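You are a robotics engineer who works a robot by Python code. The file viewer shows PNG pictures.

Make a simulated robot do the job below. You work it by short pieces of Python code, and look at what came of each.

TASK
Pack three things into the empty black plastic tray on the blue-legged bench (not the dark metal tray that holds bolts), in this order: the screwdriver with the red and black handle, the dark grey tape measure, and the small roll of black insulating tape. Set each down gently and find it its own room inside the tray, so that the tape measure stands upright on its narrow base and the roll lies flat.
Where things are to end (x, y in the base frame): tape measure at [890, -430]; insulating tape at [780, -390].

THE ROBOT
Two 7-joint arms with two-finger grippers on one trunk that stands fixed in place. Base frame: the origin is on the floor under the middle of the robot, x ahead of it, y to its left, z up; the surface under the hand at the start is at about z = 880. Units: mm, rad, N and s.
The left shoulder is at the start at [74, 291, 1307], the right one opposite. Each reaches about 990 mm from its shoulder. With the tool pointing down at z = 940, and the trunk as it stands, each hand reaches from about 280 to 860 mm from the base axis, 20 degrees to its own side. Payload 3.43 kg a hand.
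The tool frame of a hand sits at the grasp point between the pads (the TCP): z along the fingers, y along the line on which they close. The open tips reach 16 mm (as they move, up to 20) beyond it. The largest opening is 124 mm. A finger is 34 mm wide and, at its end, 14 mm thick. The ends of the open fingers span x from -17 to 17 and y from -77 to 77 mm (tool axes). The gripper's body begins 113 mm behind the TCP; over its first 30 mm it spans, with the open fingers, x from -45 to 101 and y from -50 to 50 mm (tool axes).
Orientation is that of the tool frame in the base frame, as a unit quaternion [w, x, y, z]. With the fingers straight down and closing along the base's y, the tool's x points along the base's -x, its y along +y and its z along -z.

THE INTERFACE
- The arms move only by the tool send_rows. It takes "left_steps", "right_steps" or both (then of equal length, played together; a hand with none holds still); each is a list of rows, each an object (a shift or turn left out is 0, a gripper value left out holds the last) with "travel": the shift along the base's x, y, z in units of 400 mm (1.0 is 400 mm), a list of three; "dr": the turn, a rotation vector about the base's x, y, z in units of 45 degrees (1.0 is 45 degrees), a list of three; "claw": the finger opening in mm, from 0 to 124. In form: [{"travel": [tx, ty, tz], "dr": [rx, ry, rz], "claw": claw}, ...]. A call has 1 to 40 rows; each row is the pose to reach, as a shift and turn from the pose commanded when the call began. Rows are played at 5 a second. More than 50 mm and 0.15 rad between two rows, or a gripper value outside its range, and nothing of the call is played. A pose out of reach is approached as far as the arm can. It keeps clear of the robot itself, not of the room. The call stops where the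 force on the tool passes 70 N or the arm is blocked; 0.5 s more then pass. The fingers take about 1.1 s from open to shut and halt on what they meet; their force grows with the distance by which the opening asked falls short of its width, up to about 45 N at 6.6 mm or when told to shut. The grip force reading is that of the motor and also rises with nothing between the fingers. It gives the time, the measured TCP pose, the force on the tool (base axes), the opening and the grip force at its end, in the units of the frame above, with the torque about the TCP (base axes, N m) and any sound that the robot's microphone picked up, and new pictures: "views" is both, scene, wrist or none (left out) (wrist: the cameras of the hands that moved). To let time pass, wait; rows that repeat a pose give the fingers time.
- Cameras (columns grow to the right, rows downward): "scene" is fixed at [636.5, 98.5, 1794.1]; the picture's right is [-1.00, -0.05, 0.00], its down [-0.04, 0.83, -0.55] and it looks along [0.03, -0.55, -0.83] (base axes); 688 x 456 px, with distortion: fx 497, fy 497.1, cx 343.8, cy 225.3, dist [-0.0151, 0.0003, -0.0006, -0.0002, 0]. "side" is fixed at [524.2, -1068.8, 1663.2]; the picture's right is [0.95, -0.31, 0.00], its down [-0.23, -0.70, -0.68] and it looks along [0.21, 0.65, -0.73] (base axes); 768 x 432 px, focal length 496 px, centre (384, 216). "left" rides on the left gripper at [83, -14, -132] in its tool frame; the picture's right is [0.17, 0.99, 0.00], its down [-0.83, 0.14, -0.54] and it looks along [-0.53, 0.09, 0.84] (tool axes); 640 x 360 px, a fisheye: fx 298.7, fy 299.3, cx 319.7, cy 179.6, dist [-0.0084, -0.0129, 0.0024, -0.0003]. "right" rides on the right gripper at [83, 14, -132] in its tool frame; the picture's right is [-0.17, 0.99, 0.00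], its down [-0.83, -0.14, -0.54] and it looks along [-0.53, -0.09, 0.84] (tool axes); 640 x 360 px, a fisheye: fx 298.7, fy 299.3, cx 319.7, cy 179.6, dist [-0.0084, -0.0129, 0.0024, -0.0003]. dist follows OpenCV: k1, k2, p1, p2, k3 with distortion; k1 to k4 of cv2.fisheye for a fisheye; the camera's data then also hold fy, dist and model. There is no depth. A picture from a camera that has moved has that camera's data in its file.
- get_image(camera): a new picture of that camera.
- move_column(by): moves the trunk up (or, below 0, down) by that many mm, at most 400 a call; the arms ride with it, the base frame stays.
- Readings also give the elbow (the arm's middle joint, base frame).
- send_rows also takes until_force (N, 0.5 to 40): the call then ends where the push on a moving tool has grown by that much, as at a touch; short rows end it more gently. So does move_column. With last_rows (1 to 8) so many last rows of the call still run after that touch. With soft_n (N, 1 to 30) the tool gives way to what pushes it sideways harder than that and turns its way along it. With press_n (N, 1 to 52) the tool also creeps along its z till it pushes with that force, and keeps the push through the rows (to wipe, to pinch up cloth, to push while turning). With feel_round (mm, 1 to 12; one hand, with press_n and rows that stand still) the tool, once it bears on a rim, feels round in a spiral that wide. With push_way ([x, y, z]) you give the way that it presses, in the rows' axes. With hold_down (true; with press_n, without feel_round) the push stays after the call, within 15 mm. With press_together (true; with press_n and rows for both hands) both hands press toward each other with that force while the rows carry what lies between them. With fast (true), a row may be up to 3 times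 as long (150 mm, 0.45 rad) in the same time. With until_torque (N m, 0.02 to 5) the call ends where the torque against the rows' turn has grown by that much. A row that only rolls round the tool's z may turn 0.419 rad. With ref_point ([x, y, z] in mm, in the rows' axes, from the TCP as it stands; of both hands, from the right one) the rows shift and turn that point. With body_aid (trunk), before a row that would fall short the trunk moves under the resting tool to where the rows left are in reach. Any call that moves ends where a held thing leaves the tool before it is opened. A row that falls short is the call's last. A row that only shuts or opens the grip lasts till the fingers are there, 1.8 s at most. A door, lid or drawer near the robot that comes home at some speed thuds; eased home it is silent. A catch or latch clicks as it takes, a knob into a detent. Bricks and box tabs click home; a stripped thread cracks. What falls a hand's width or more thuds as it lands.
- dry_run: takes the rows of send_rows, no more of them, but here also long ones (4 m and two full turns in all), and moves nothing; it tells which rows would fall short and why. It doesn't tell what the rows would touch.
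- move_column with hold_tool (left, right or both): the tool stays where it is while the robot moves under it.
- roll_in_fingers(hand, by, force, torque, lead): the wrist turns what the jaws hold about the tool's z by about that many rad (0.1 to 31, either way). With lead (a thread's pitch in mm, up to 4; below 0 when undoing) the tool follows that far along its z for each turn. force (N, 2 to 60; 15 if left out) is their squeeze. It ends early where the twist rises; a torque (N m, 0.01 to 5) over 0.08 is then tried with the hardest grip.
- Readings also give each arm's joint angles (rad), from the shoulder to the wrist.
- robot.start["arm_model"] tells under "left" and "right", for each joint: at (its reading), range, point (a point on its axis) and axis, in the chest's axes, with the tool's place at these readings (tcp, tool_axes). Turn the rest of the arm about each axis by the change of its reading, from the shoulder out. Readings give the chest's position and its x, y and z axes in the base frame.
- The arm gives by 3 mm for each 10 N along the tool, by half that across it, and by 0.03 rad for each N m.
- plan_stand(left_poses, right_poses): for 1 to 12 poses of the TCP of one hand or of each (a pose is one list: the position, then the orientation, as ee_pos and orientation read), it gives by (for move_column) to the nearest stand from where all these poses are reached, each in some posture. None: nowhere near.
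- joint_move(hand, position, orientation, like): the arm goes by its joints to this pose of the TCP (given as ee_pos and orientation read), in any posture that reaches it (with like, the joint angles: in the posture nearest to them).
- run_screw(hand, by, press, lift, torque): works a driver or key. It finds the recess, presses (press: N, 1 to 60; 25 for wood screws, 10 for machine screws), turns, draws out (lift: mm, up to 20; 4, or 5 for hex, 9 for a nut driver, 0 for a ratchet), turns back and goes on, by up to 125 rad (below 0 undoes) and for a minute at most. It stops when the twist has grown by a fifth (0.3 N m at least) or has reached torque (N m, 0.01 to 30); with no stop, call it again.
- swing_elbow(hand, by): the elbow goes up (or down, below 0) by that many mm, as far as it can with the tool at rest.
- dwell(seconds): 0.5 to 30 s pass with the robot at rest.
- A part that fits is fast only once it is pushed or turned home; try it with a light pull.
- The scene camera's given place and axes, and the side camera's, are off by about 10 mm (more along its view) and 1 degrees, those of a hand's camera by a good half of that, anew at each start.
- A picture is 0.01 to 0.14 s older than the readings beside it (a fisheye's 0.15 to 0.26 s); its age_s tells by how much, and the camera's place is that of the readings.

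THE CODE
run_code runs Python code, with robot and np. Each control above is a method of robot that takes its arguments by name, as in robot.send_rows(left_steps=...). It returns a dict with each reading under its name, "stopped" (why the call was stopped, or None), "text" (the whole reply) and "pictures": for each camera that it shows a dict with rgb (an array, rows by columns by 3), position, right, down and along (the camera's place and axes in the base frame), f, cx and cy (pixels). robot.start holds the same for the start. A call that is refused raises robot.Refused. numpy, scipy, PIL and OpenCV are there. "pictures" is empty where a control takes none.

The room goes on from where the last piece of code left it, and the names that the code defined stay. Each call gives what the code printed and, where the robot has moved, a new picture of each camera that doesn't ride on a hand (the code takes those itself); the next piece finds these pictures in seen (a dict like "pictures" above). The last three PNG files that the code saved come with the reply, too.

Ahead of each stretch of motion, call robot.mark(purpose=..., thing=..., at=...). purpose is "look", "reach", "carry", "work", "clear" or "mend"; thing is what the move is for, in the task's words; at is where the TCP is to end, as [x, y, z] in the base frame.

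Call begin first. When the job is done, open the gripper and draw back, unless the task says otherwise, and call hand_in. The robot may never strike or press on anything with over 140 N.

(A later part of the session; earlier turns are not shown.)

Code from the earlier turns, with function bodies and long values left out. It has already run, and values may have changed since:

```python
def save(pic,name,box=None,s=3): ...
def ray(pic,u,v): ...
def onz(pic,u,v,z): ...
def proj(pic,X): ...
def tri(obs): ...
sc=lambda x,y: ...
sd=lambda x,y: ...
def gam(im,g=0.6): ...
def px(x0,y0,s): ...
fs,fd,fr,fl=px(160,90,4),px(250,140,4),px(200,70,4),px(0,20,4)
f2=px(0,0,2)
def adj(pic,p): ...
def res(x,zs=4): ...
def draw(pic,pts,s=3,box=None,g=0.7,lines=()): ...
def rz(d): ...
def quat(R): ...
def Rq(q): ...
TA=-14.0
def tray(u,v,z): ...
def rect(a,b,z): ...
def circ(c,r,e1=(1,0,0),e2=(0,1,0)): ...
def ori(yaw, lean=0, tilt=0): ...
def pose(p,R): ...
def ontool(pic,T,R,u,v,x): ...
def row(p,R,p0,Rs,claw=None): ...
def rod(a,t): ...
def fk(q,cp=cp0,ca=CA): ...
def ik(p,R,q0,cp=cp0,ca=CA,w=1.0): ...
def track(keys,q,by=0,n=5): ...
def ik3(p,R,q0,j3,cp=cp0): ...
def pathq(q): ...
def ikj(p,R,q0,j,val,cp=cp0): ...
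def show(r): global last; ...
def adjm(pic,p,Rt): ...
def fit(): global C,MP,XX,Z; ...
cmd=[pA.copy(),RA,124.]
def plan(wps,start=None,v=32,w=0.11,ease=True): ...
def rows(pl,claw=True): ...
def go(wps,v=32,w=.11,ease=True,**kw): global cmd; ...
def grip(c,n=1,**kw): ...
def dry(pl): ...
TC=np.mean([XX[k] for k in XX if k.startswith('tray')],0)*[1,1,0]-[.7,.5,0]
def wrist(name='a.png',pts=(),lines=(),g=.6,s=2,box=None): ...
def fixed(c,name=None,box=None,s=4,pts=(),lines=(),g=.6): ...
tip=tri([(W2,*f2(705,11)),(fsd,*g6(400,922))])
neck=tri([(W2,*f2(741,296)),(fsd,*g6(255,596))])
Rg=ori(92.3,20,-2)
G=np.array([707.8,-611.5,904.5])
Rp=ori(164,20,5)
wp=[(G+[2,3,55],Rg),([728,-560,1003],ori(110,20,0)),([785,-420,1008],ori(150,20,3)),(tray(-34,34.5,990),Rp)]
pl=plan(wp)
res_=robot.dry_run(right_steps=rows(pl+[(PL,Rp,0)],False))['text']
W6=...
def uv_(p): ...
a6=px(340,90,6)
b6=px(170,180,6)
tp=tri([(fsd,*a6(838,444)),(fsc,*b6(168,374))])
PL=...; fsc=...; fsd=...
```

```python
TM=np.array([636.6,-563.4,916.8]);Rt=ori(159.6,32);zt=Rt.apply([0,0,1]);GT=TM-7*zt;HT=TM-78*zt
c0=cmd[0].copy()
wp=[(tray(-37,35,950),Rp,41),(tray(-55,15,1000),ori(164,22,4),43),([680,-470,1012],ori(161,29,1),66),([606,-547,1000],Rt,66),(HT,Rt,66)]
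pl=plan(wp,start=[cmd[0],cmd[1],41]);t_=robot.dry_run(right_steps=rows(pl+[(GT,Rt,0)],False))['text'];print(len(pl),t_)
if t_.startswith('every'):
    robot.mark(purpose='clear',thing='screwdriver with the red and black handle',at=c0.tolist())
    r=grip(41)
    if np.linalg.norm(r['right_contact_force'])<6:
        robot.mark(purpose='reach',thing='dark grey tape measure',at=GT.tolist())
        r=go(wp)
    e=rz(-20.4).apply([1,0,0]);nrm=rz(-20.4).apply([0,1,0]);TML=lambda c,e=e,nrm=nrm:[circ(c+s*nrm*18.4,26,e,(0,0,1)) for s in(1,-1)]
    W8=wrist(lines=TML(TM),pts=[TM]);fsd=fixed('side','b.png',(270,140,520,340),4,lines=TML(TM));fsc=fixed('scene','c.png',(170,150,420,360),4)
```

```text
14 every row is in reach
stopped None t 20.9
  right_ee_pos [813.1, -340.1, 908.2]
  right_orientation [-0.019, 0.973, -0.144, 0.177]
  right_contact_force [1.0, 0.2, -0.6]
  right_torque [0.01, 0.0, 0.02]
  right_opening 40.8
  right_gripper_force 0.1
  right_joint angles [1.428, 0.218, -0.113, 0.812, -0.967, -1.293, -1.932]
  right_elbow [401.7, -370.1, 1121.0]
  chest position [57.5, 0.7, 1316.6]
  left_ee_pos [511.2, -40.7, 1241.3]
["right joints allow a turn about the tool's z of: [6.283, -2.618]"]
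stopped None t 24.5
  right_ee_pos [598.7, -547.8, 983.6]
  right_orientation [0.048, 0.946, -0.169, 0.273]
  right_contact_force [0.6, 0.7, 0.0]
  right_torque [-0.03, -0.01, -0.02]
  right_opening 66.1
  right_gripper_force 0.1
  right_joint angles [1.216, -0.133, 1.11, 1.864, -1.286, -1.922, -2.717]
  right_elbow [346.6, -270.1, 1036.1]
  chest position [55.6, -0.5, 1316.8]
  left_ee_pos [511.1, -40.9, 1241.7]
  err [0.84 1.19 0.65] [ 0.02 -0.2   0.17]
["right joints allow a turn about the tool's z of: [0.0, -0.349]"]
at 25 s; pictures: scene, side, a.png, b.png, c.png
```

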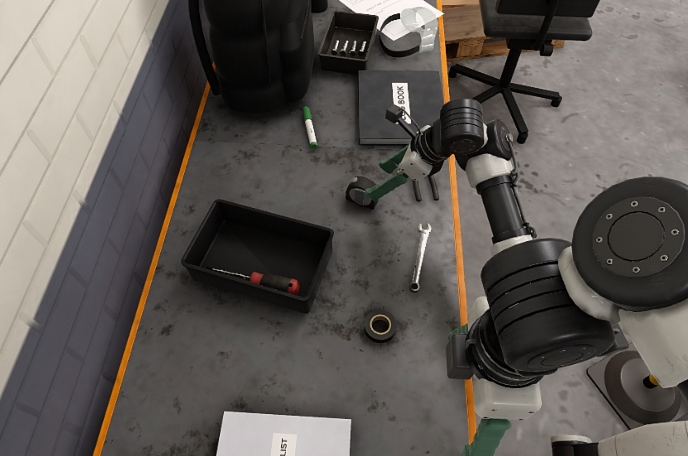

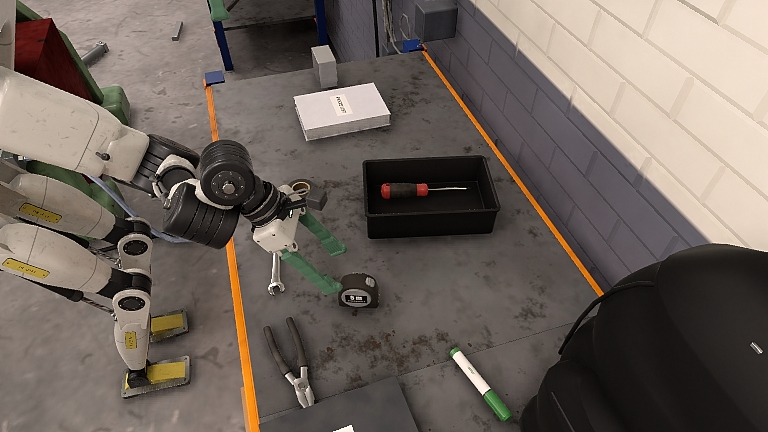

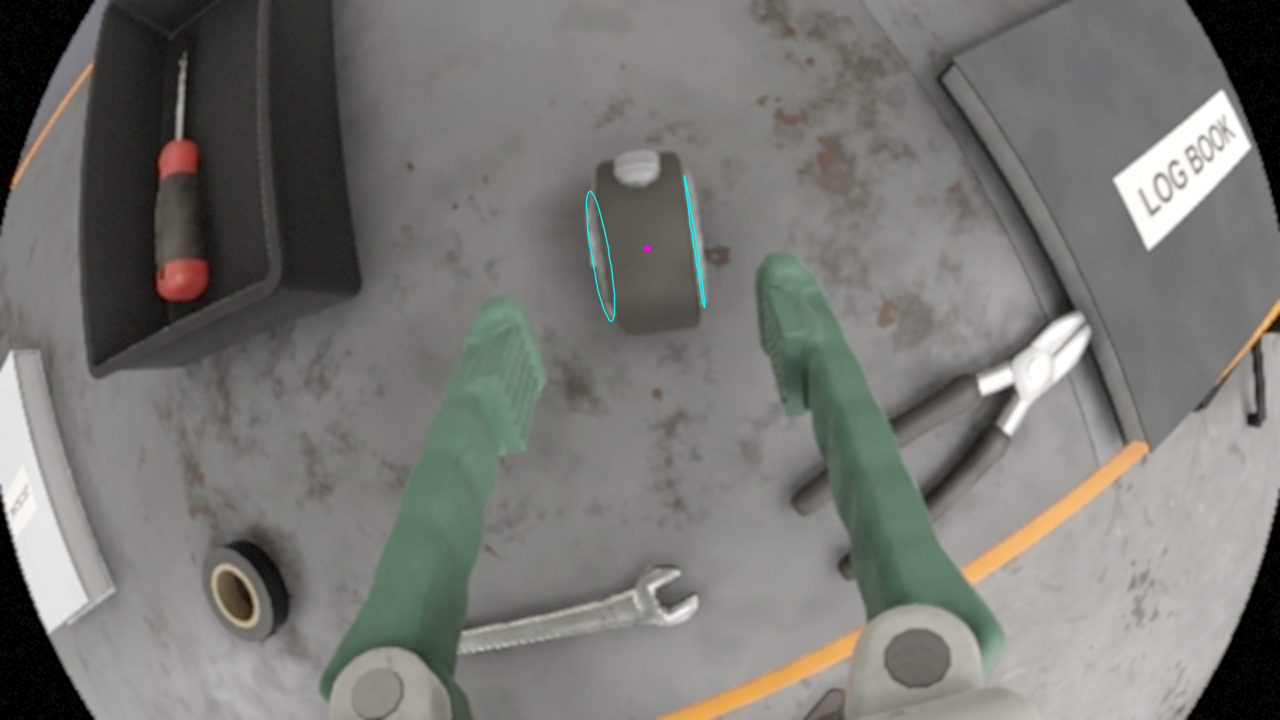

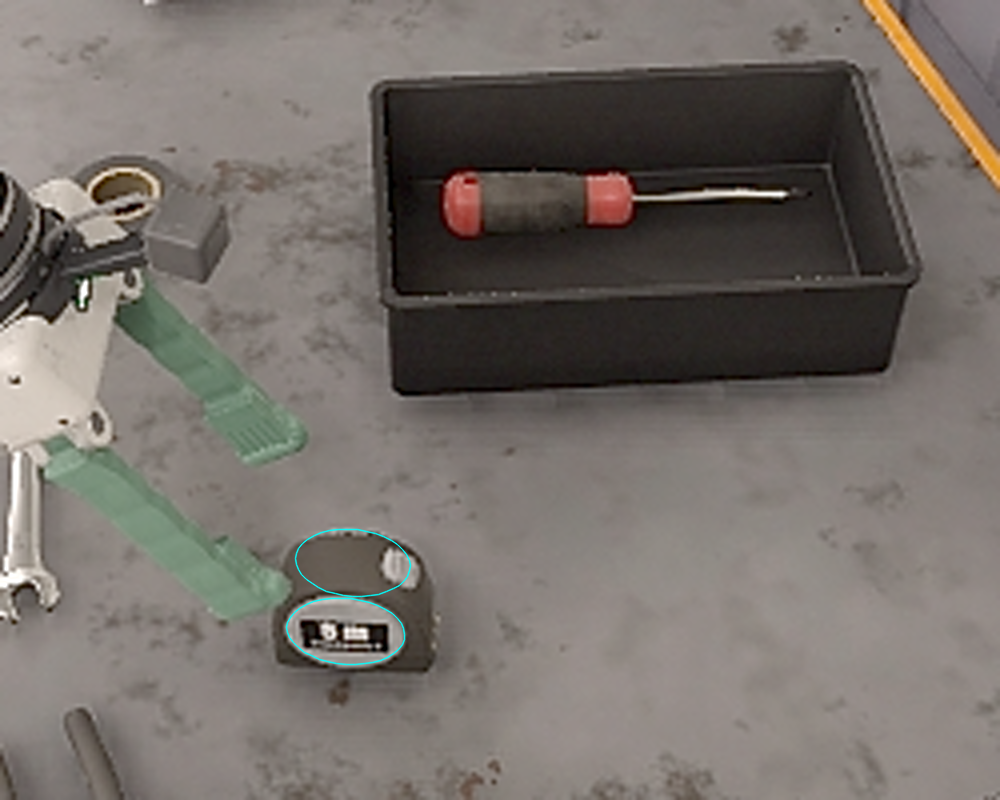

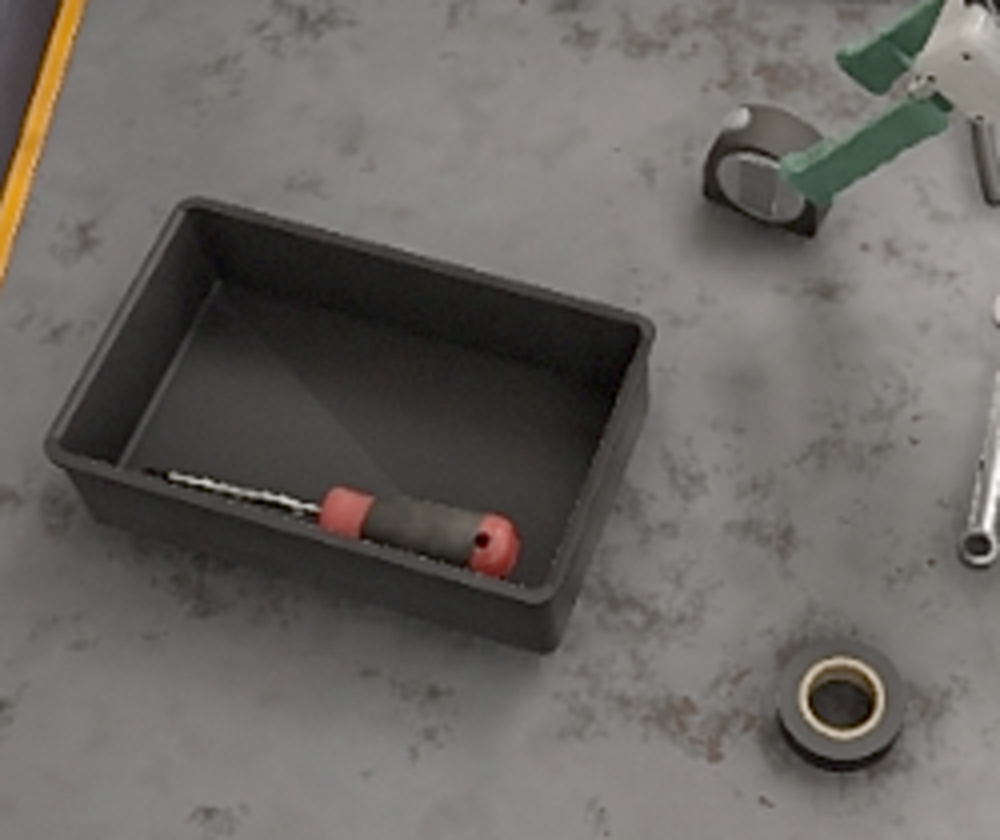

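```python
GT=TM-7*zt+[-.5,-1,0]
Rq2=ori(166,32);z2=Rq2.apply([0,0,1]);TMP=np.array([890.5,-428,920.3]);PT2=TMP-7*z2
wpc=[(GT+[2,0,45],Rt),([700,-535,1015],ori(161,32)),([835,-440,1020],ori(165,32)),(PT2+[-4,1,82],Rq2)]
t_=robot.dry_run(right_steps=rows(plan([(GT,Rt)])+plan(wpc,start=[GT,Rt,0])+[(PT2+[0,0,40],Rq2,0),(PT2,Rq2,0)],False))['text'];print(t_)
robot.mark(purpose='reach',thing='dark grey tape measure',at=GT.tolist())
r=go([(GT,Rt)],v=16)
W9=wrist(lines=TML(TM),pts=[TM]);fsd=fixed('side','b.png',(290,220,420,340),6,lines=TML(TM))
```

```text
every row is in reach
stopped None t 26.4
  right_ee_pos [632.8, -562.2, 922.1]
  right_orientation [0.047, 0.946, -0.17, 0.272]
  right_contact_force [-0.1, 0.1, 0.5]
  right_torque [-0.04, -0.03, 0.01]
  right_opening 66.1
  right_gripper_force 0.1
  right_joint angles [0.974, 0.103, 0.777, 1.662, -1.143, -1.62, -2.468]
  right_elbow [279.0, -352.8, 986.0]
  chest position [55.7, 0.8, 1315.7]
  left_ee_pos [511.2, -40.6, 1241.3]
  err [ 0.18  0.91 -0.64] [ 0.17 -0.11  0.08]
["right joints allow a turn about the tool's z of: [6.283, -0.698]"]
at 26 s; pictures: scene, side, a.png, b.png
```

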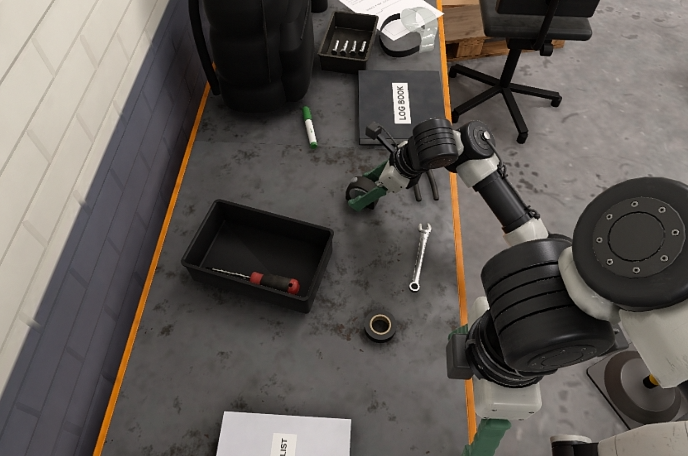

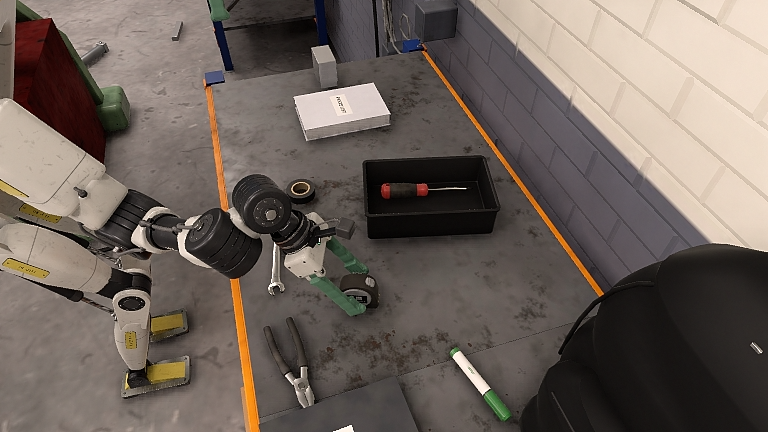

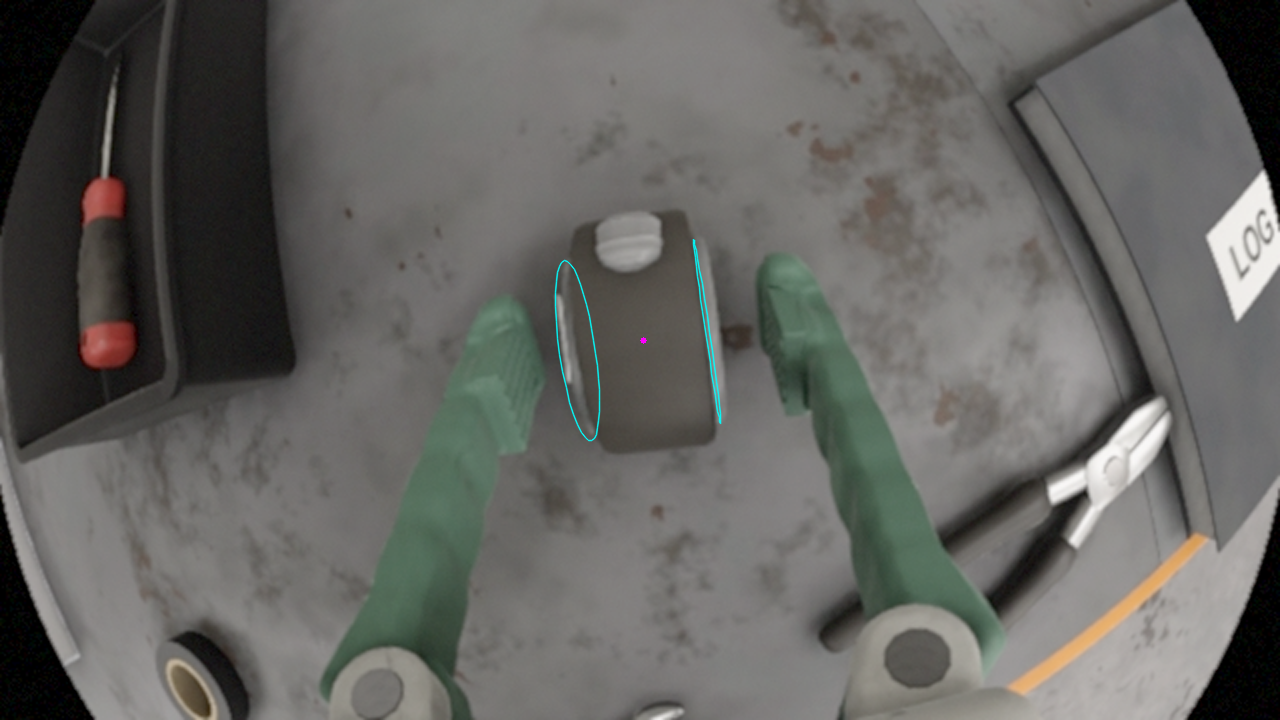

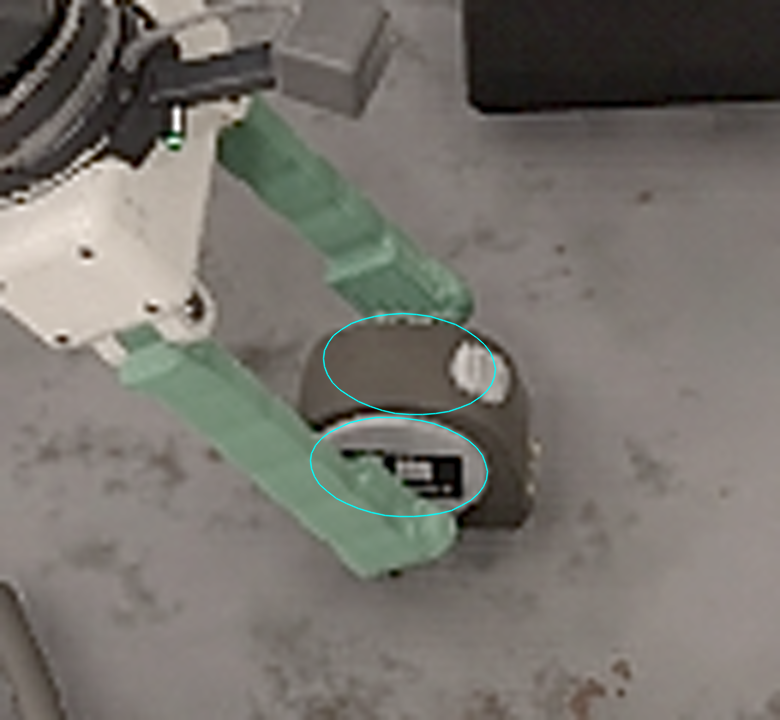

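```python
r=grip(28);ST=r
W10=wrist('c.png',lines=TML(TM),pts=[TM],box=(220,80,440,260),s=4)
if 32<r['right_opening']<42 and r['right_gripper_force']>20:
    robot.mark(purpose='carry',thing='dark grey tape measure',at=PT2.tolist())
    r=go(wpc)
    TL=lambda:[[tray(u,v,z) for u,v in [(x,-b) for x in np.linspace(-a,a,12)]+[(a,y) for y in np.linspace(-b,b,8)]+[(x,b) for x in np.linspace(a,-a,12)]+[(-a,y) for y in np.linspace(b,-b,8)]] for a,b,z in((126,77,953),(125,76,884))]
    W11=wrist(lines=TL());fsd=fixed('side','b.png',(340,90,520,260),6)
```

```text
stopped None t 27.7
  right_ee_pos [632.8, -562.2, 922.0]
  right_orientation [0.047, 0.946, -0.17, 0.272]
  right_contact_force [-0.4, 0.8, -0.2]
  right_torque [0.05, 0.0, -0.01]
  right_opening 32.0
  right_gripper_force 21.3
  right_joint angles [0.976, 0.101, 0.782, 1.662, -1.145, -1.62, -2.471]
  right_elbow [279.4, -350.0, 985.1]
  chest position [55.7, 0.8, 1315.7]
  left_ee_pos [511.2, -40.7, 1241.3]
["right joints allow a turn about the tool's z of: [6.283, -0.698]"]
at 28 s; pictures: scene, side, c.png
```

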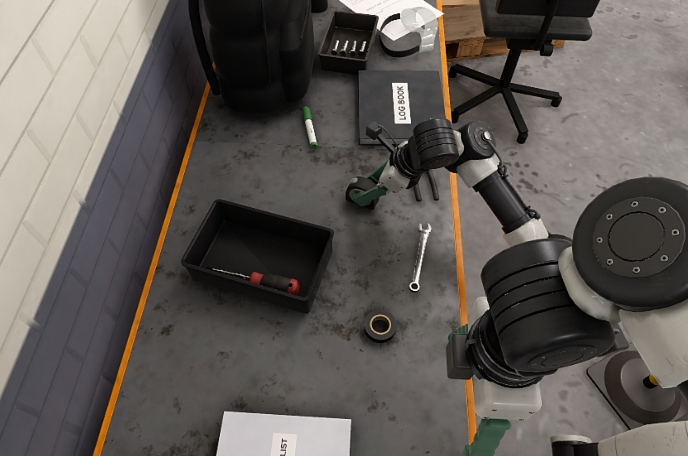

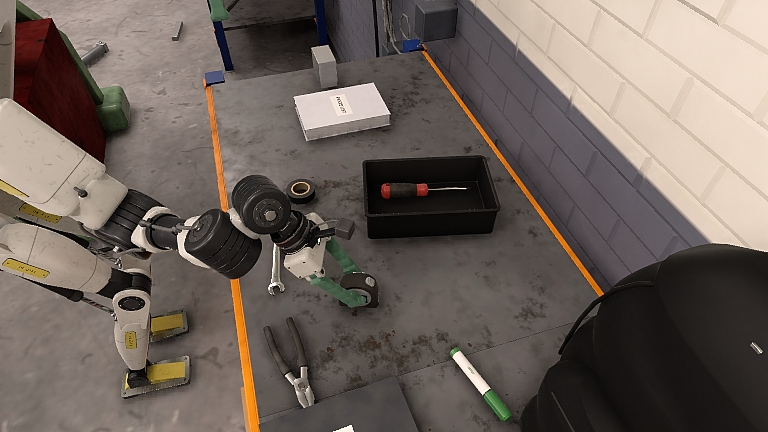

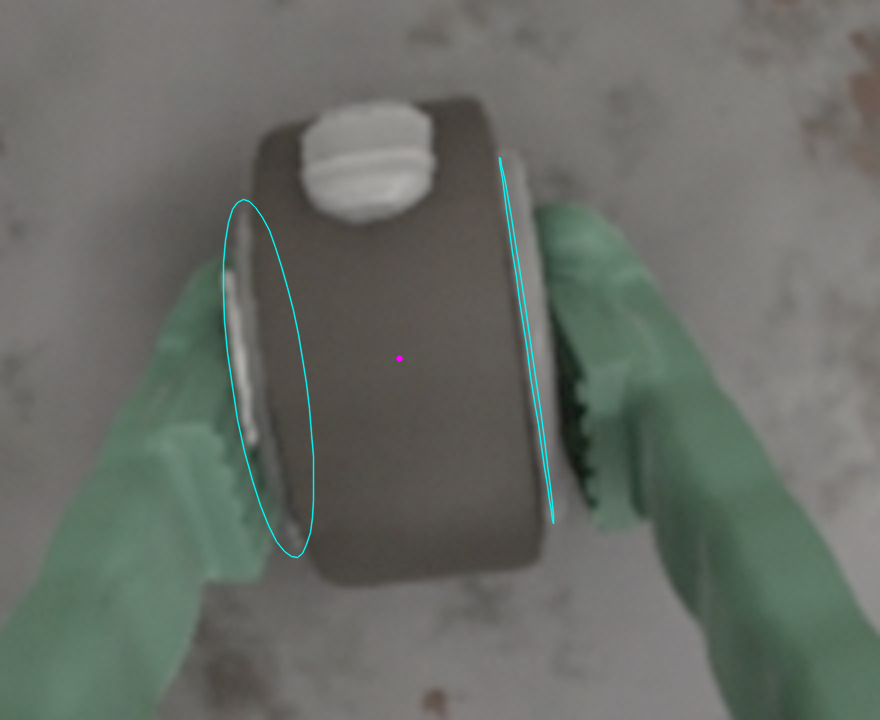

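```python
cmd[2]=24.
robot.mark(purpose='carry',thing='dark grey tape measure',at=PT2.tolist())
r=go([(a,b,24) for a,b in wpc])
TL=lambda:[[tray(u,v,z) for u,v in [(x,-b) for x in np.linspace(-a,a,12)]+[(a,y) for y in np.linspace(-b,b,8)]+[(x,b) for x in np.linspace(a,-a,12)]+[(-a,y) for y in np.linspace(b,-b,8)]] for a,b,z in((126,77,953),(125,76,884))]
W11=wrist(lines=TL());fsd=fixed('side','b.png',(340,90,520,260),6);draw(W11,[],4,(220,80,440,260),.6).save('c.png')
```

```text
stopped None t 30.8
  right_ee_pos [884.9, -425.6, 1008.9]
  right_orientation [0.032, 0.954, -0.118, 0.272]
  right_contact_force [-0.6, -0.2, -2.9]
  right_torque [0.0, 0.03, -0.01]
  right_opening 32.0
  right_gripper_force 43.7
  right_joint angles [1.566, 0.293, -0.169, 0.752, -0.649, -1.22, -2.32]
  right_elbow [420.1, -398.4, 1171.1]
  chest position [56.0, 0.7, 1315.7]
  left_ee_pos [511.5, -40.7, 1241.2]
  err [2.   0.5  0.66] [ 0.22  0.15 -0.05]
["right joints allow a turn about the tool's z of: [6.283, -2.443]"]
at 31 s; pictures: scene, side, a.png, b.png, c.png
```

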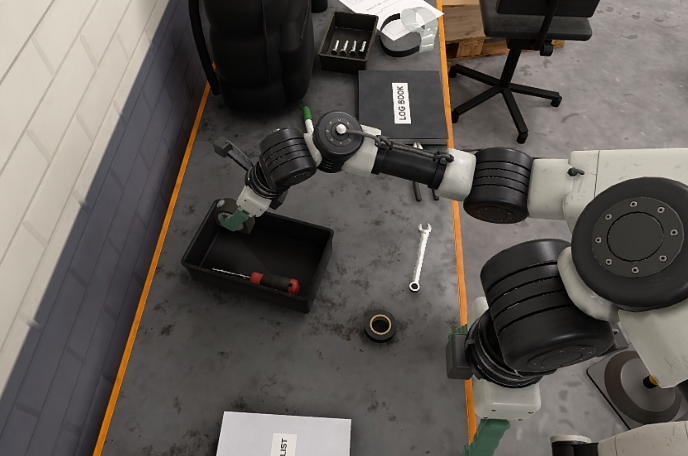

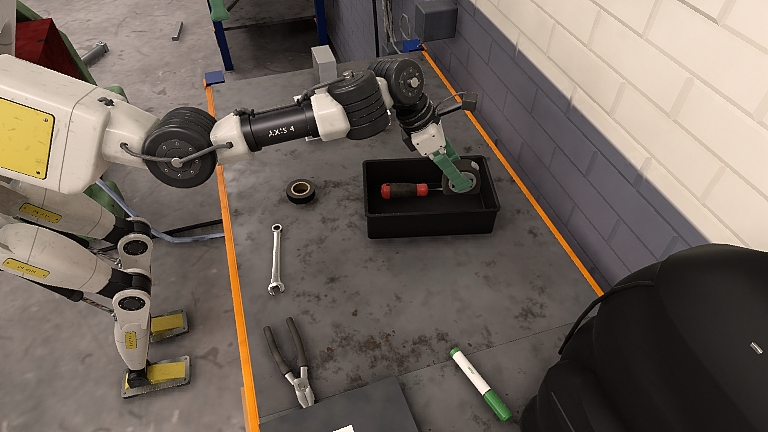

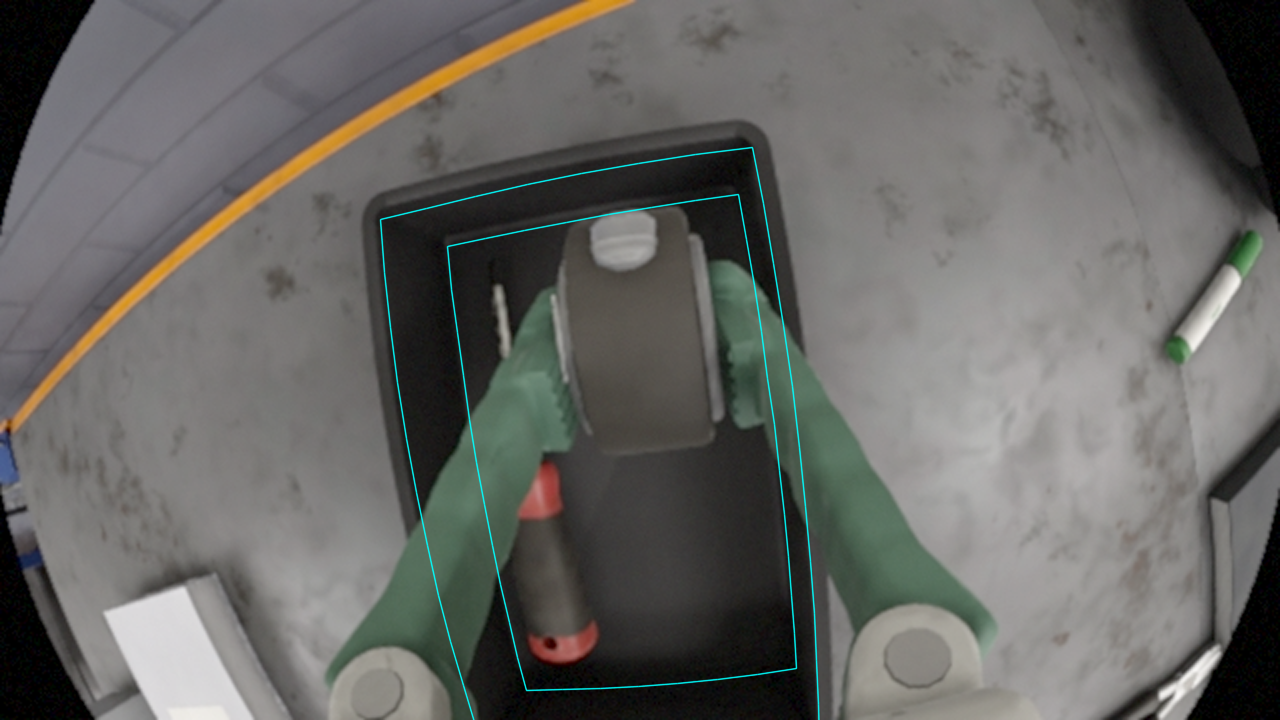

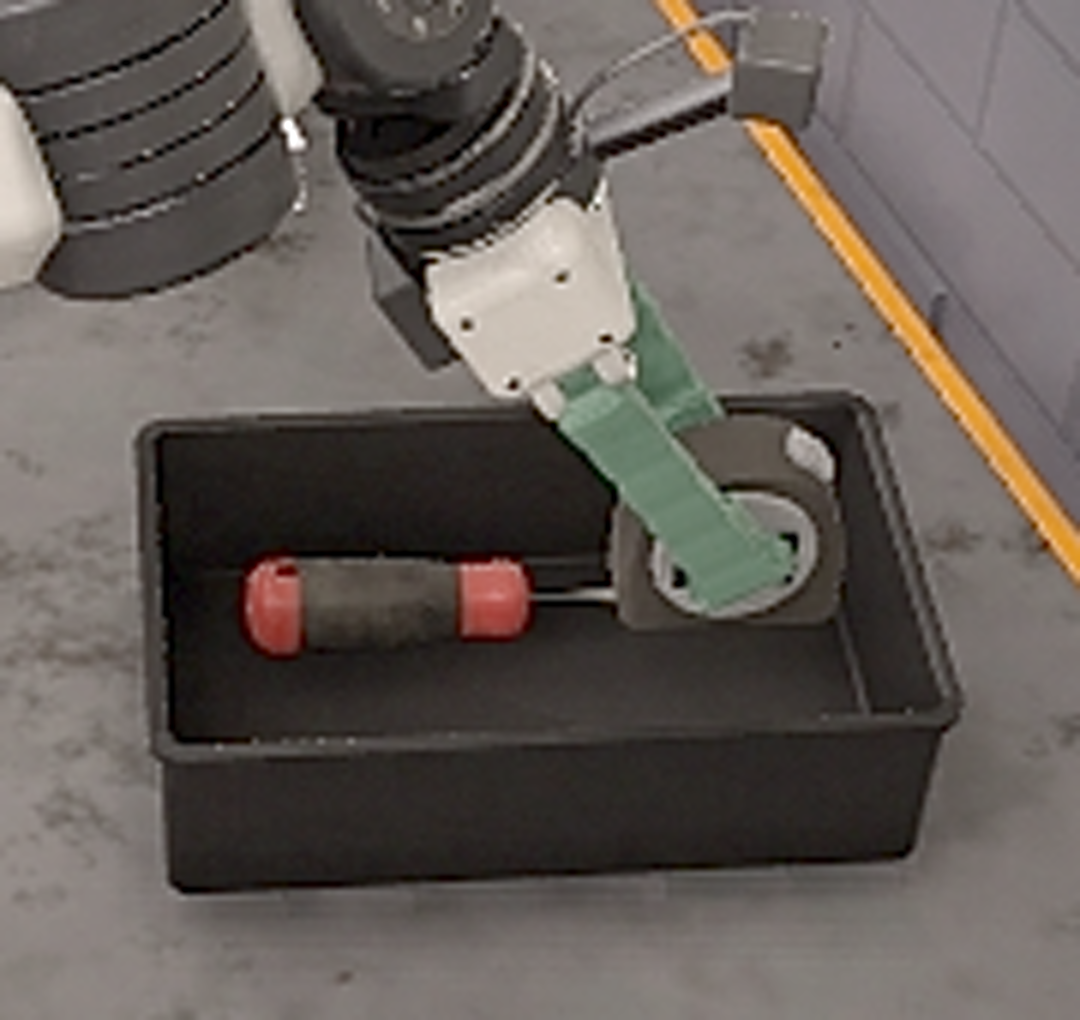

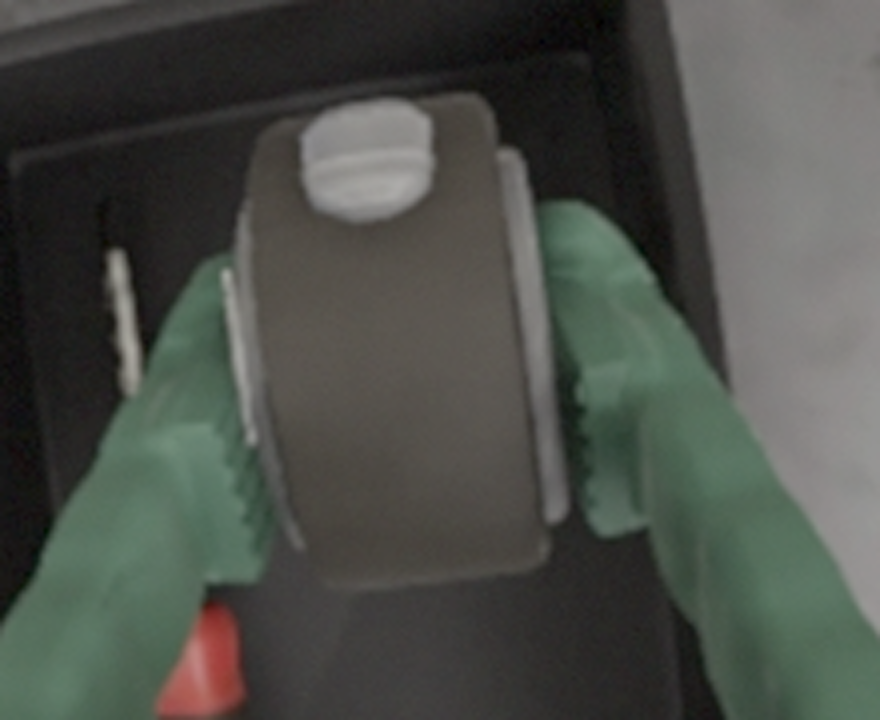

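```python
PT2=np.array([885.8,-428.2,925.6])
robot.mark(purpose='carry',thing='dark grey tape measure',at=PT2.tolist())
r=go([(PT2+[0,0,9],Rq2)],v=18)
if np.linalg.norm(np.array(r['right_contact_force'])-[0,0,-2.6])<3:
    r=go([(PT2-[0,0,5],Rq2)],v=2,ease=False,until_force=3.5)
W12=wrist();fsd=fixed('side','b.png',(340,90,520,260),6);fsc=fixed('scene','c.png',(170,180,350,330),6)
```

```text
stopped None t 32.4
  right_ee_pos [887.3, -427.2, 934.1]
  right_orientation [0.031, 0.955, -0.117, 0.272]
  right_contact_force [-1.0, 0.8, -2.2]
  right_torque [0.02, 0.04, 0.0]
  right_opening 32.0
  right_gripper_force 43.5
  right_joint angles [1.527, 0.295, -0.276, 0.628, -0.536, -1.037, -2.358]
  right_elbow [413.9, -398.1, 1154.1]
  chest position [56.0, 0.6, 1315.7]
  left_ee_pos [511.5, -40.9, 1241.2]
  err [ 1.5  1.  -0.5] [0.3  0.17 0.1 ]
["right joints allow a turn about the tool's z of: [6.283, -2.443]"]
stopped stopped in row 7 (right hand): the force on the tool changed by as much as was asked; the commanded pose now lies on the row's line, as far along as the tool got t 34.2
  right_ee_pos [887.5, -427.7, 927.0]
  right_orientation [0.032, 0.954, -0.117, 0.274]
  right_contact_force [0.8, 0.0, -1.4]
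  right_torque [-0.01, 0.06, 0.01]
  right_opening 32.0
  right_gripper_force 43.5
  right_joint angles [1.527, 0.293, -0.288, 0.609, -0.522, -1.016, -2.363]
  right_elbow [412.5, -393.7, 1155.3]
  chest position [55.8, 0.8, 1315.6]
  left_ee_pos [511.3, -40.7, 1241.2]
393.7, 1155.3]
right joints allow a turn about the tool's z of: [6.283, -2.443]
trunk travel left (down, up): [-462.0, 129.0]
chest position: [55.8, 0.8, 1315.6]
chest axes: [[0.8945, 0.0, -0.4471], [0.0, 1.0, 0.0], [0.4471, 0.0, 0.8945]]
stopped in row 7 (right hand): the force on the tool changed by as much as was asked; the commanded pose now lies on the row's line, as far along as the tool got
["right joints allow a turn about the tool's z of: [6.283, -2.443]", "stopped in row 7 (right hand): the force on the tool changed by as much as was asked; the commanded pose now lies on the row's line, as far along as the tool got"]
at 34 s; pictures: scene, side, a.png, b.png, c.png
```

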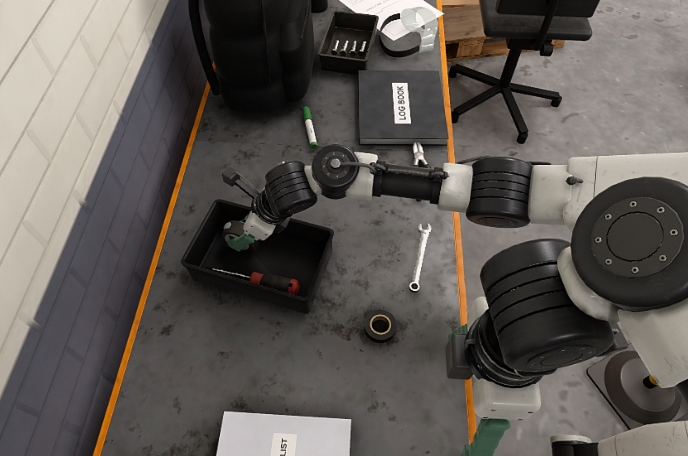

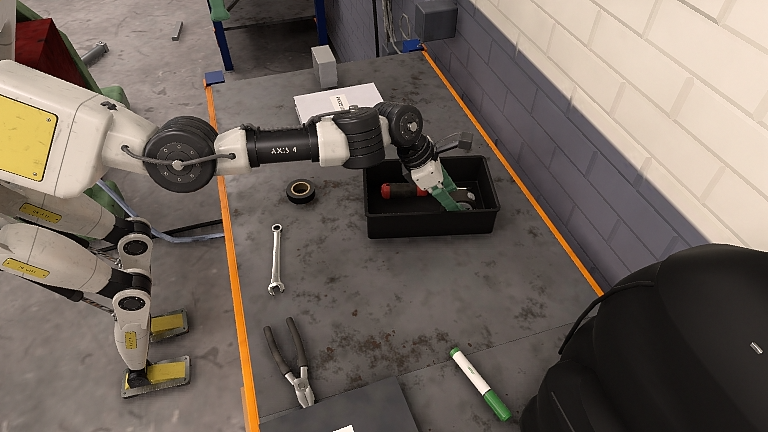

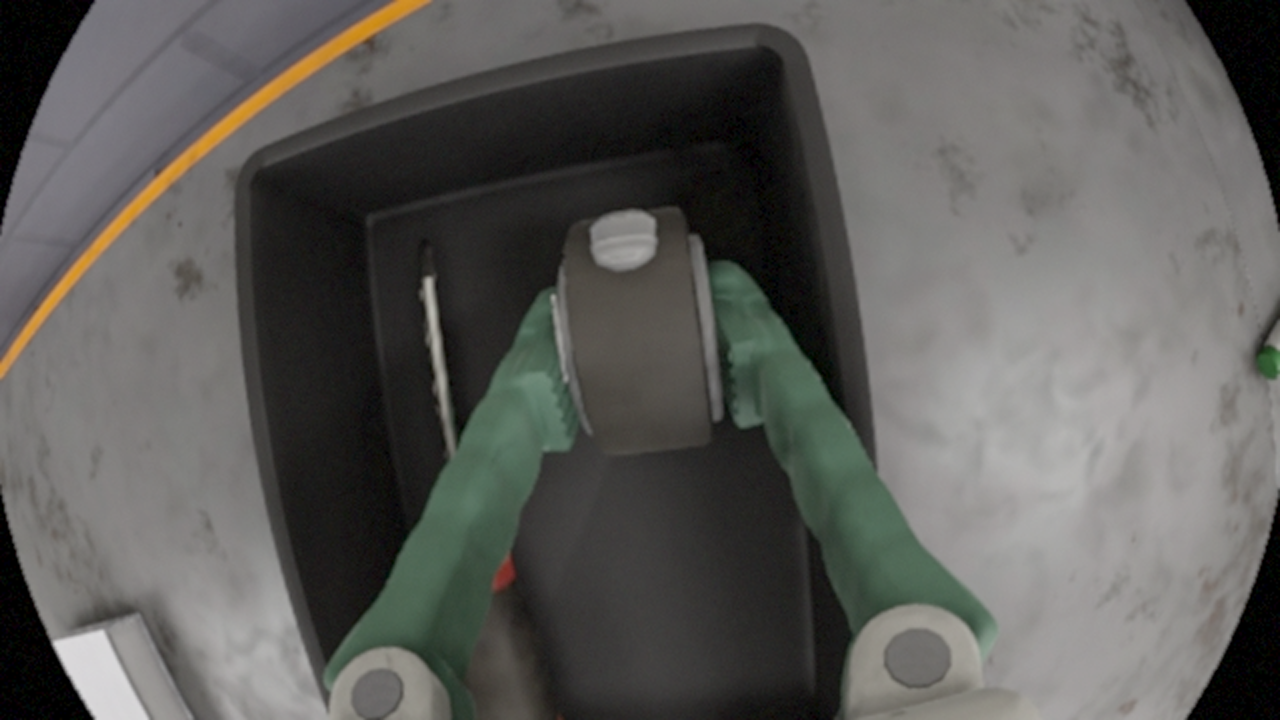

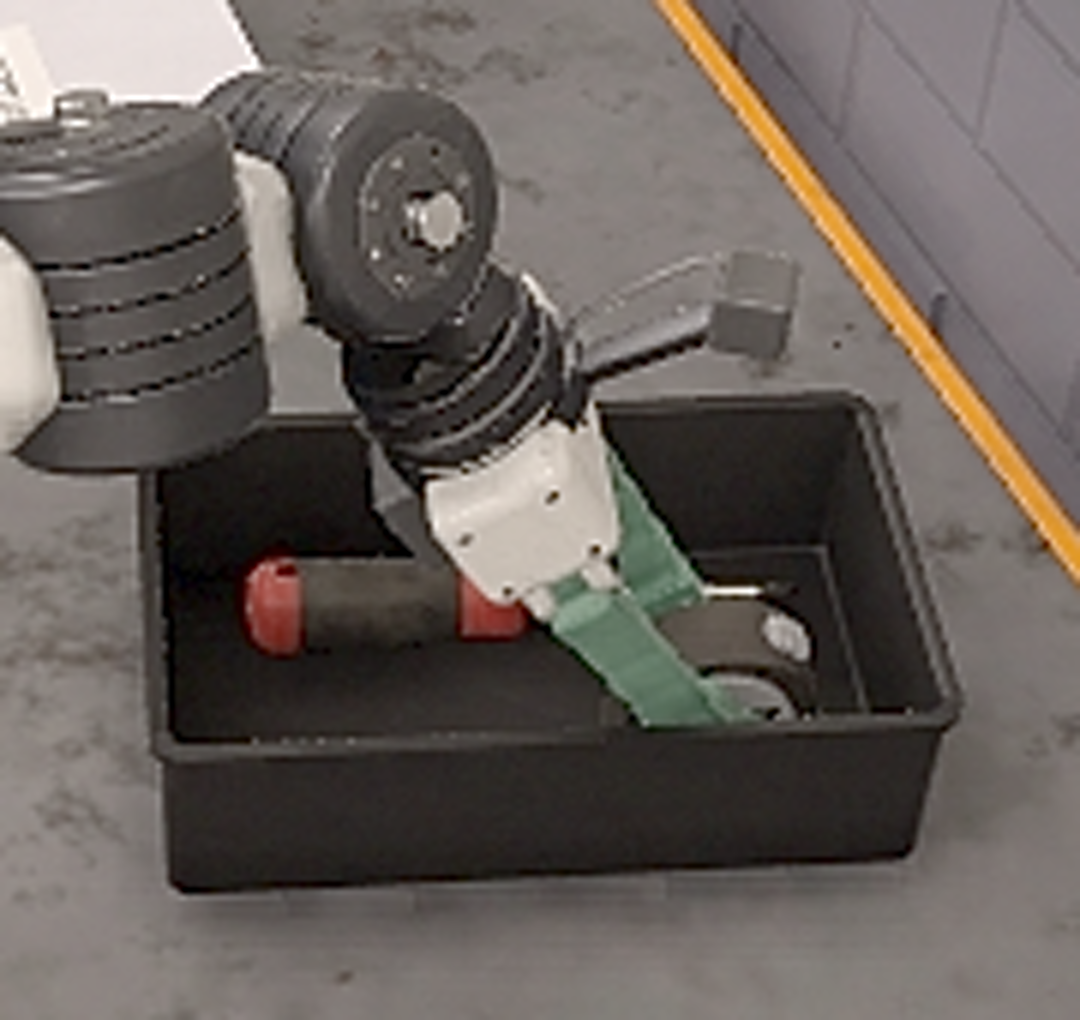

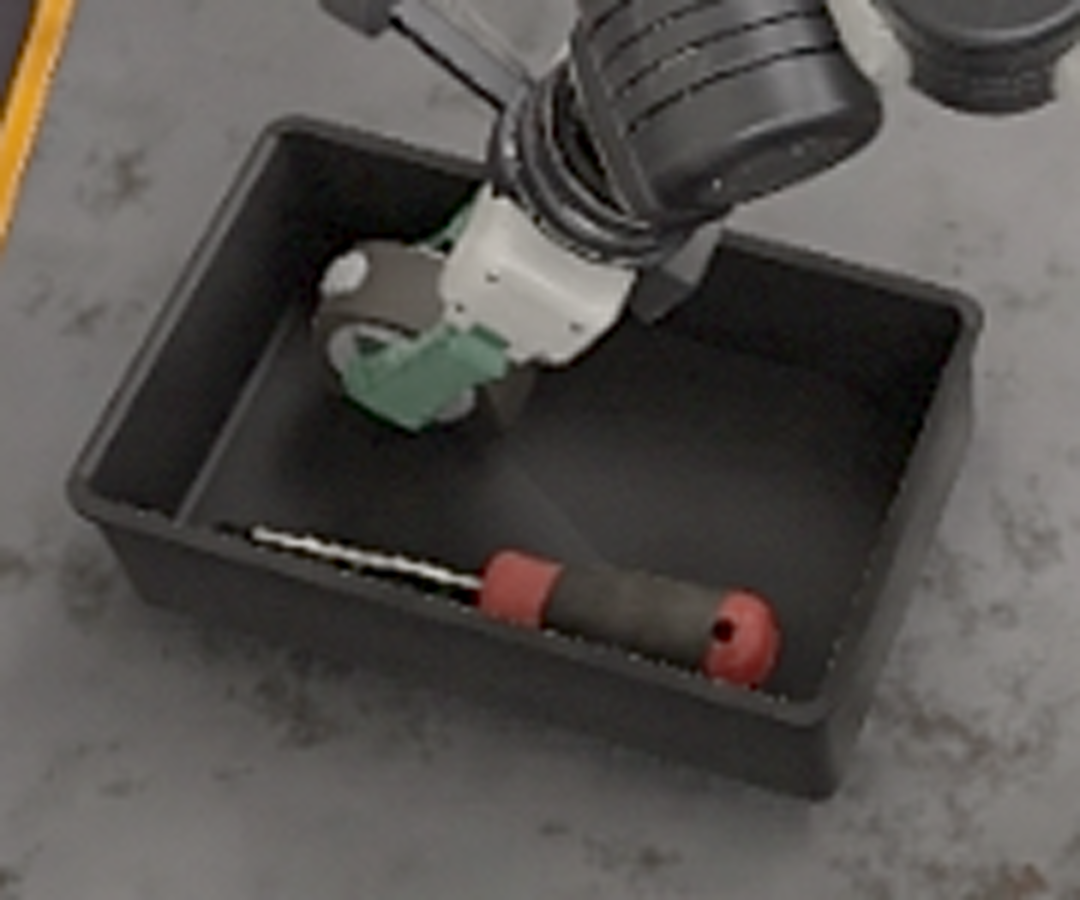

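```python
print('handle edge',[uv_(onz(W11,*f2(*uv),z)) for uv,z in(((596,628),901),((582,580),901),((570,545),900),((561,512),900),((528,640),901))])
print('roll',onz(W8,*f2(235,598),900),onz(fsd,*fd(202,192),900),onz(fsc,*fs(881,937),900))
print('roll dia',onz(fsc,*fs(819,937),900),onz(fsc,*fs(944,937),900),onz(W6,*f2(643,700),900),onz(W6,*f2(745,700),900))
RC=np.array([592,-257.3,0])
c0=cmd[0].copy()
for yaw in(166,180,195):
  for l in(18,22,26,30):
    Rr=ori(yaw,l);Rr2=ori(166,l)
    w_=[(c0-z2*60,Rq2),([800,-395,1005],Rq2),([680,-315,1000],ori((yaw+166)/2,max(l,30))),([580,-260,945],ori(yaw,l+2)),([586,-257,905],Rr)]
    w2=[([595,-260,945],ori(yaw,l+2)),([660,-300,995],ori((yaw+166)/2,max(l,28))),([775,-390,990],Rr2),([775,-390,908],Rr2)]
    pl=plan(w_,v=30,ease=False);pl+=plan(w2,start=pl[-1],v=30,ease=False)
    print(yaw,l,len(pl),robot.dry_run(right_steps=rows(pl,False))['text'][:170])
```

```text
handle edge [array([-77.61,  23.54, 901.  ]), array([-50.5,  26. , 901. ]), array([-32.03,  29.04, 900.  ]), array([-14.96,  30.59, 900.  ]), array([-82.9 ,  60.72, 901.  ])]
roll [ 591.94 -259.84  900.  ] [ 592.35 -257.03  900.  ] [ 592.51 -256.77  900.  ]
roll dia [ 622.33 -255.08  900.  ] [ 562.2  -258.48  900.  ] [ 614.67 -234.2   900.  ] [ 595.02 -289.89  900.  ]
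166 18 28 every row is in reach
166 22 28 every row is in reach
166 26 28 every row is in reach
166 30 28 every row is in reach
180 18 28 every row is in reach
180 22 28 every row is in reach
180 26 28 every row is in reach
180 30 28 every row is in reach
195 18 28 every row is in reach
195 22 28 every row is in reach
195 26 28 every row is in reach
195 30 28 every row is in reach
at 34 s; pictures: scene, side
```

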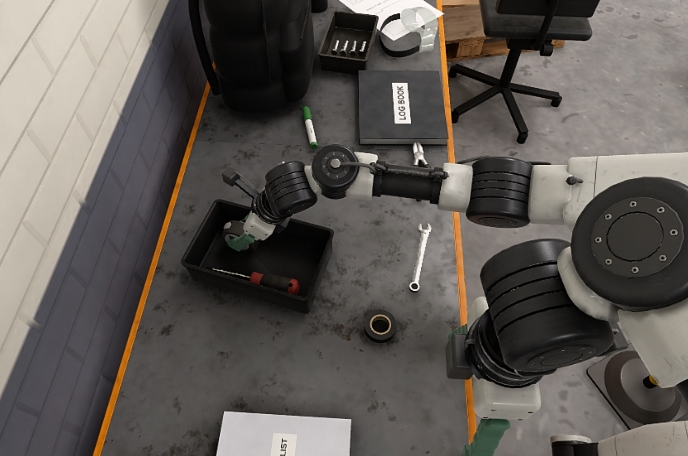

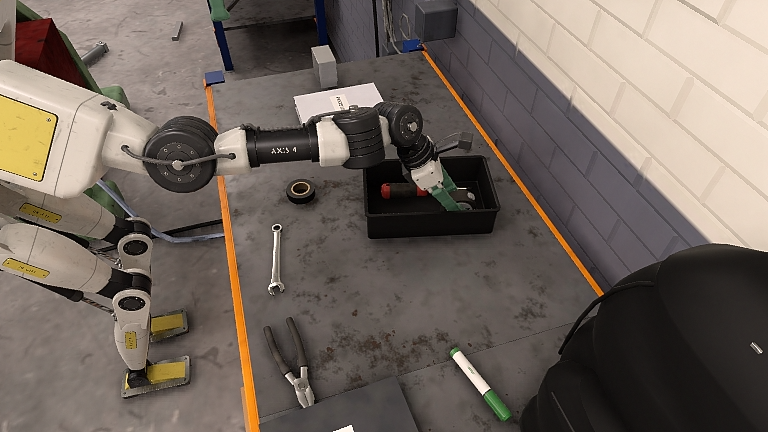

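```python
for yaw in(150,166,180):
  for l in(8,14,18):
   q,e=ik(np.array([586,-257,905]),ori(yaw,l),np.array([.9,0,0,1.7,0,-1.9,-2.5]))
   q2,e2=ik(np.array([586,-257,905]),ori(yaw,l),np.array([1.4,.5,-1.2,1.7,-1.2,-.9,-1.]))
   print(q,round(e),q2,round(e2))
   for y2 in(106,226):
    Rr=ori(yaw,l);Rr2=ori(y2,l)
    w_=[(c0-z2*60,Rq2),([800,-395,1005],Rq2),([680,-315,1000],ori((yaw+166)/2,25)),([580,-260,945],ori(yaw,l+2)),([586,-257,905],Rr)]
    w2=[([595,-260,945],ori(yaw,l)),([660,-300,992],ori((yaw+y2)/2,l)),([778,-388,990],Rr2),([778,-388,908],Rr2)]
    pl=plan(w_,v=30,ease=False);pl+=plan(w2,start=pl[-1],v=30,ease=False)
    print('   ',yaw,l,y2,len(pl),robot.dry_run(right_steps=rows(pl,False))['text'][:210])
```

```text
[ 0.83  0.03 -0.16  1.81  0.   -2.01 -2.48] 21 [ 2.18  0.51 -2.06  1.71 -1.16 -0.07  0.14] 0
    150 8 106 28 right hand would fall short: row 25, 26, 27, 28 (row 25: joint 3 at its end (1 is at the shoulder); short by 9.0 mm and 0.017 rad; another posture of the arm reaches the last pose; with body_aid the robot looks
    150 8 226 32 every row is in reach
[ 0.82  0.09 -0.24  1.87 -0.   -2.01 -2.41] 4 [ 2.18  0.49 -2.08  1.79 -1.17 -0.2   0.23] 0
    150 14 106 28 right hand would fall short: row 25, 26, 27, 28 (row 25: joint 3 at its end (1 is at the shoulder); short by 3.0 mm and 0.0 rad; another posture of the arm reaches the last pose; with body_aid the robot looks f
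    150 14 226 32 every row is in reach
[ 0.8   0.09 -0.25  1.9  -0.11 -1.98 -2.3 ] 0 [ 2.19  0.47 -2.11  1.83 -1.18 -0.28  0.29] 0
    150 18 106 28 right hand would fall short: row 28 (row 28: joint 3 at its end (1 is at the shoulder); short by 31.0 mm and 0.0 rad; another posture of the arm reaches the last pose; with body_aid the robot looks for a place 
    150 18 226 32 every row is in reach
[ 0.83  0.01 -0.12  1.82 -0.   -2.01 -2.79] 17 [ 2.16  0.55 -2.03  1.73 -1.14 -0.1  -0.16] 0
    166 8 106 29 right hand would fall short: row 26, 27, 28, 29 (row 26: joint 3 at its end (1 is at the shoulder); short by 9.0 mm and 0.035 rad; another posture of the arm reaches the last pose; with body_aid the robot looks
    166 8 226 29 every row is in reach
[ 0.79 -0.04 -0.05  1.89 -0.23 -2.   -2.64] 0 [ 2.15  0.56 -2.02  1.82 -1.15 -0.25 -0.1 ] 0
    166 14 106 29 right hand would fall short: row 28, 29 (row 28: joint 3 at its end (1 is at the shoulder); short by 33.0 mm and 0.0 rad; another posture of the arm reaches the last pose; with body_aid the robot looks for a pl
    166 14 226 29 every row is in reach
[ 0.76 -0.02 -0.07  1.93 -0.26 -1.94 -2.59] 0 [ 2.14  0.57 -2.02  1.87 -1.15 -0.35 -0.05] 0
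    166 18 106 29 right hand would fall short: row 29 (row 29: joint 3 at its end (1 is at the shoulder); short by 20.0 mm and 0.0 rad; another posture of the arm reaches the last pose; with body_aid the robot looks for a place 
    166 18 226 29 every row is in reach
[ 0.82 -0.06 -0.02  1.83 -0.12 -2.01 -3.  ] 16 [ 2.14  0.58 -2.    1.74 -1.13 -0.1  -0.43] 0
    180 8 106 31 right hand would fall short: row 28, 29, 30, 31 (row 28: joint 3 at its end (1 is at the shoulder); short by 8.0 mm and 0.017 rad; another posture of the arm reaches the last pose; with body_aid the robot looks
    180 8 226 28 every row is in reach
[ 0.79 -0.14  0.1   1.9  -0.36 -1.99 -2.89] 0 [ 2.11  0.63 -1.96  1.83 -1.13 -0.26 -0.4 ] 0
    180 14 106 31 right hand would fall short: row 29, 30, 31 (row 29: joint 3 at its end (1 is at the shoulder); short by 10.0 mm and 0.0 rad; another posture of the arm reaches the last pose; with body_aid the robot looks for 
    180 14 226 28 every row is in reach
[ 0.75 -0.14  0.1   1.94 -0.4  -1.93 -2.87] 0 [ 2.08  0.66 -1.94  1.89 -1.12 -0.36 -0.38] 0
    180 18 106 31 right hand would fall short: row 31 (row 31: joint 3 at its end (1 is at the shoulder); short by 21.0 mm and 0.0 rad; another posture of the arm reaches the last pose; with body_aid the robot looks for a place 
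    180 18 226 28 every row is in reach
at 34 s; pictures: scene, side
```

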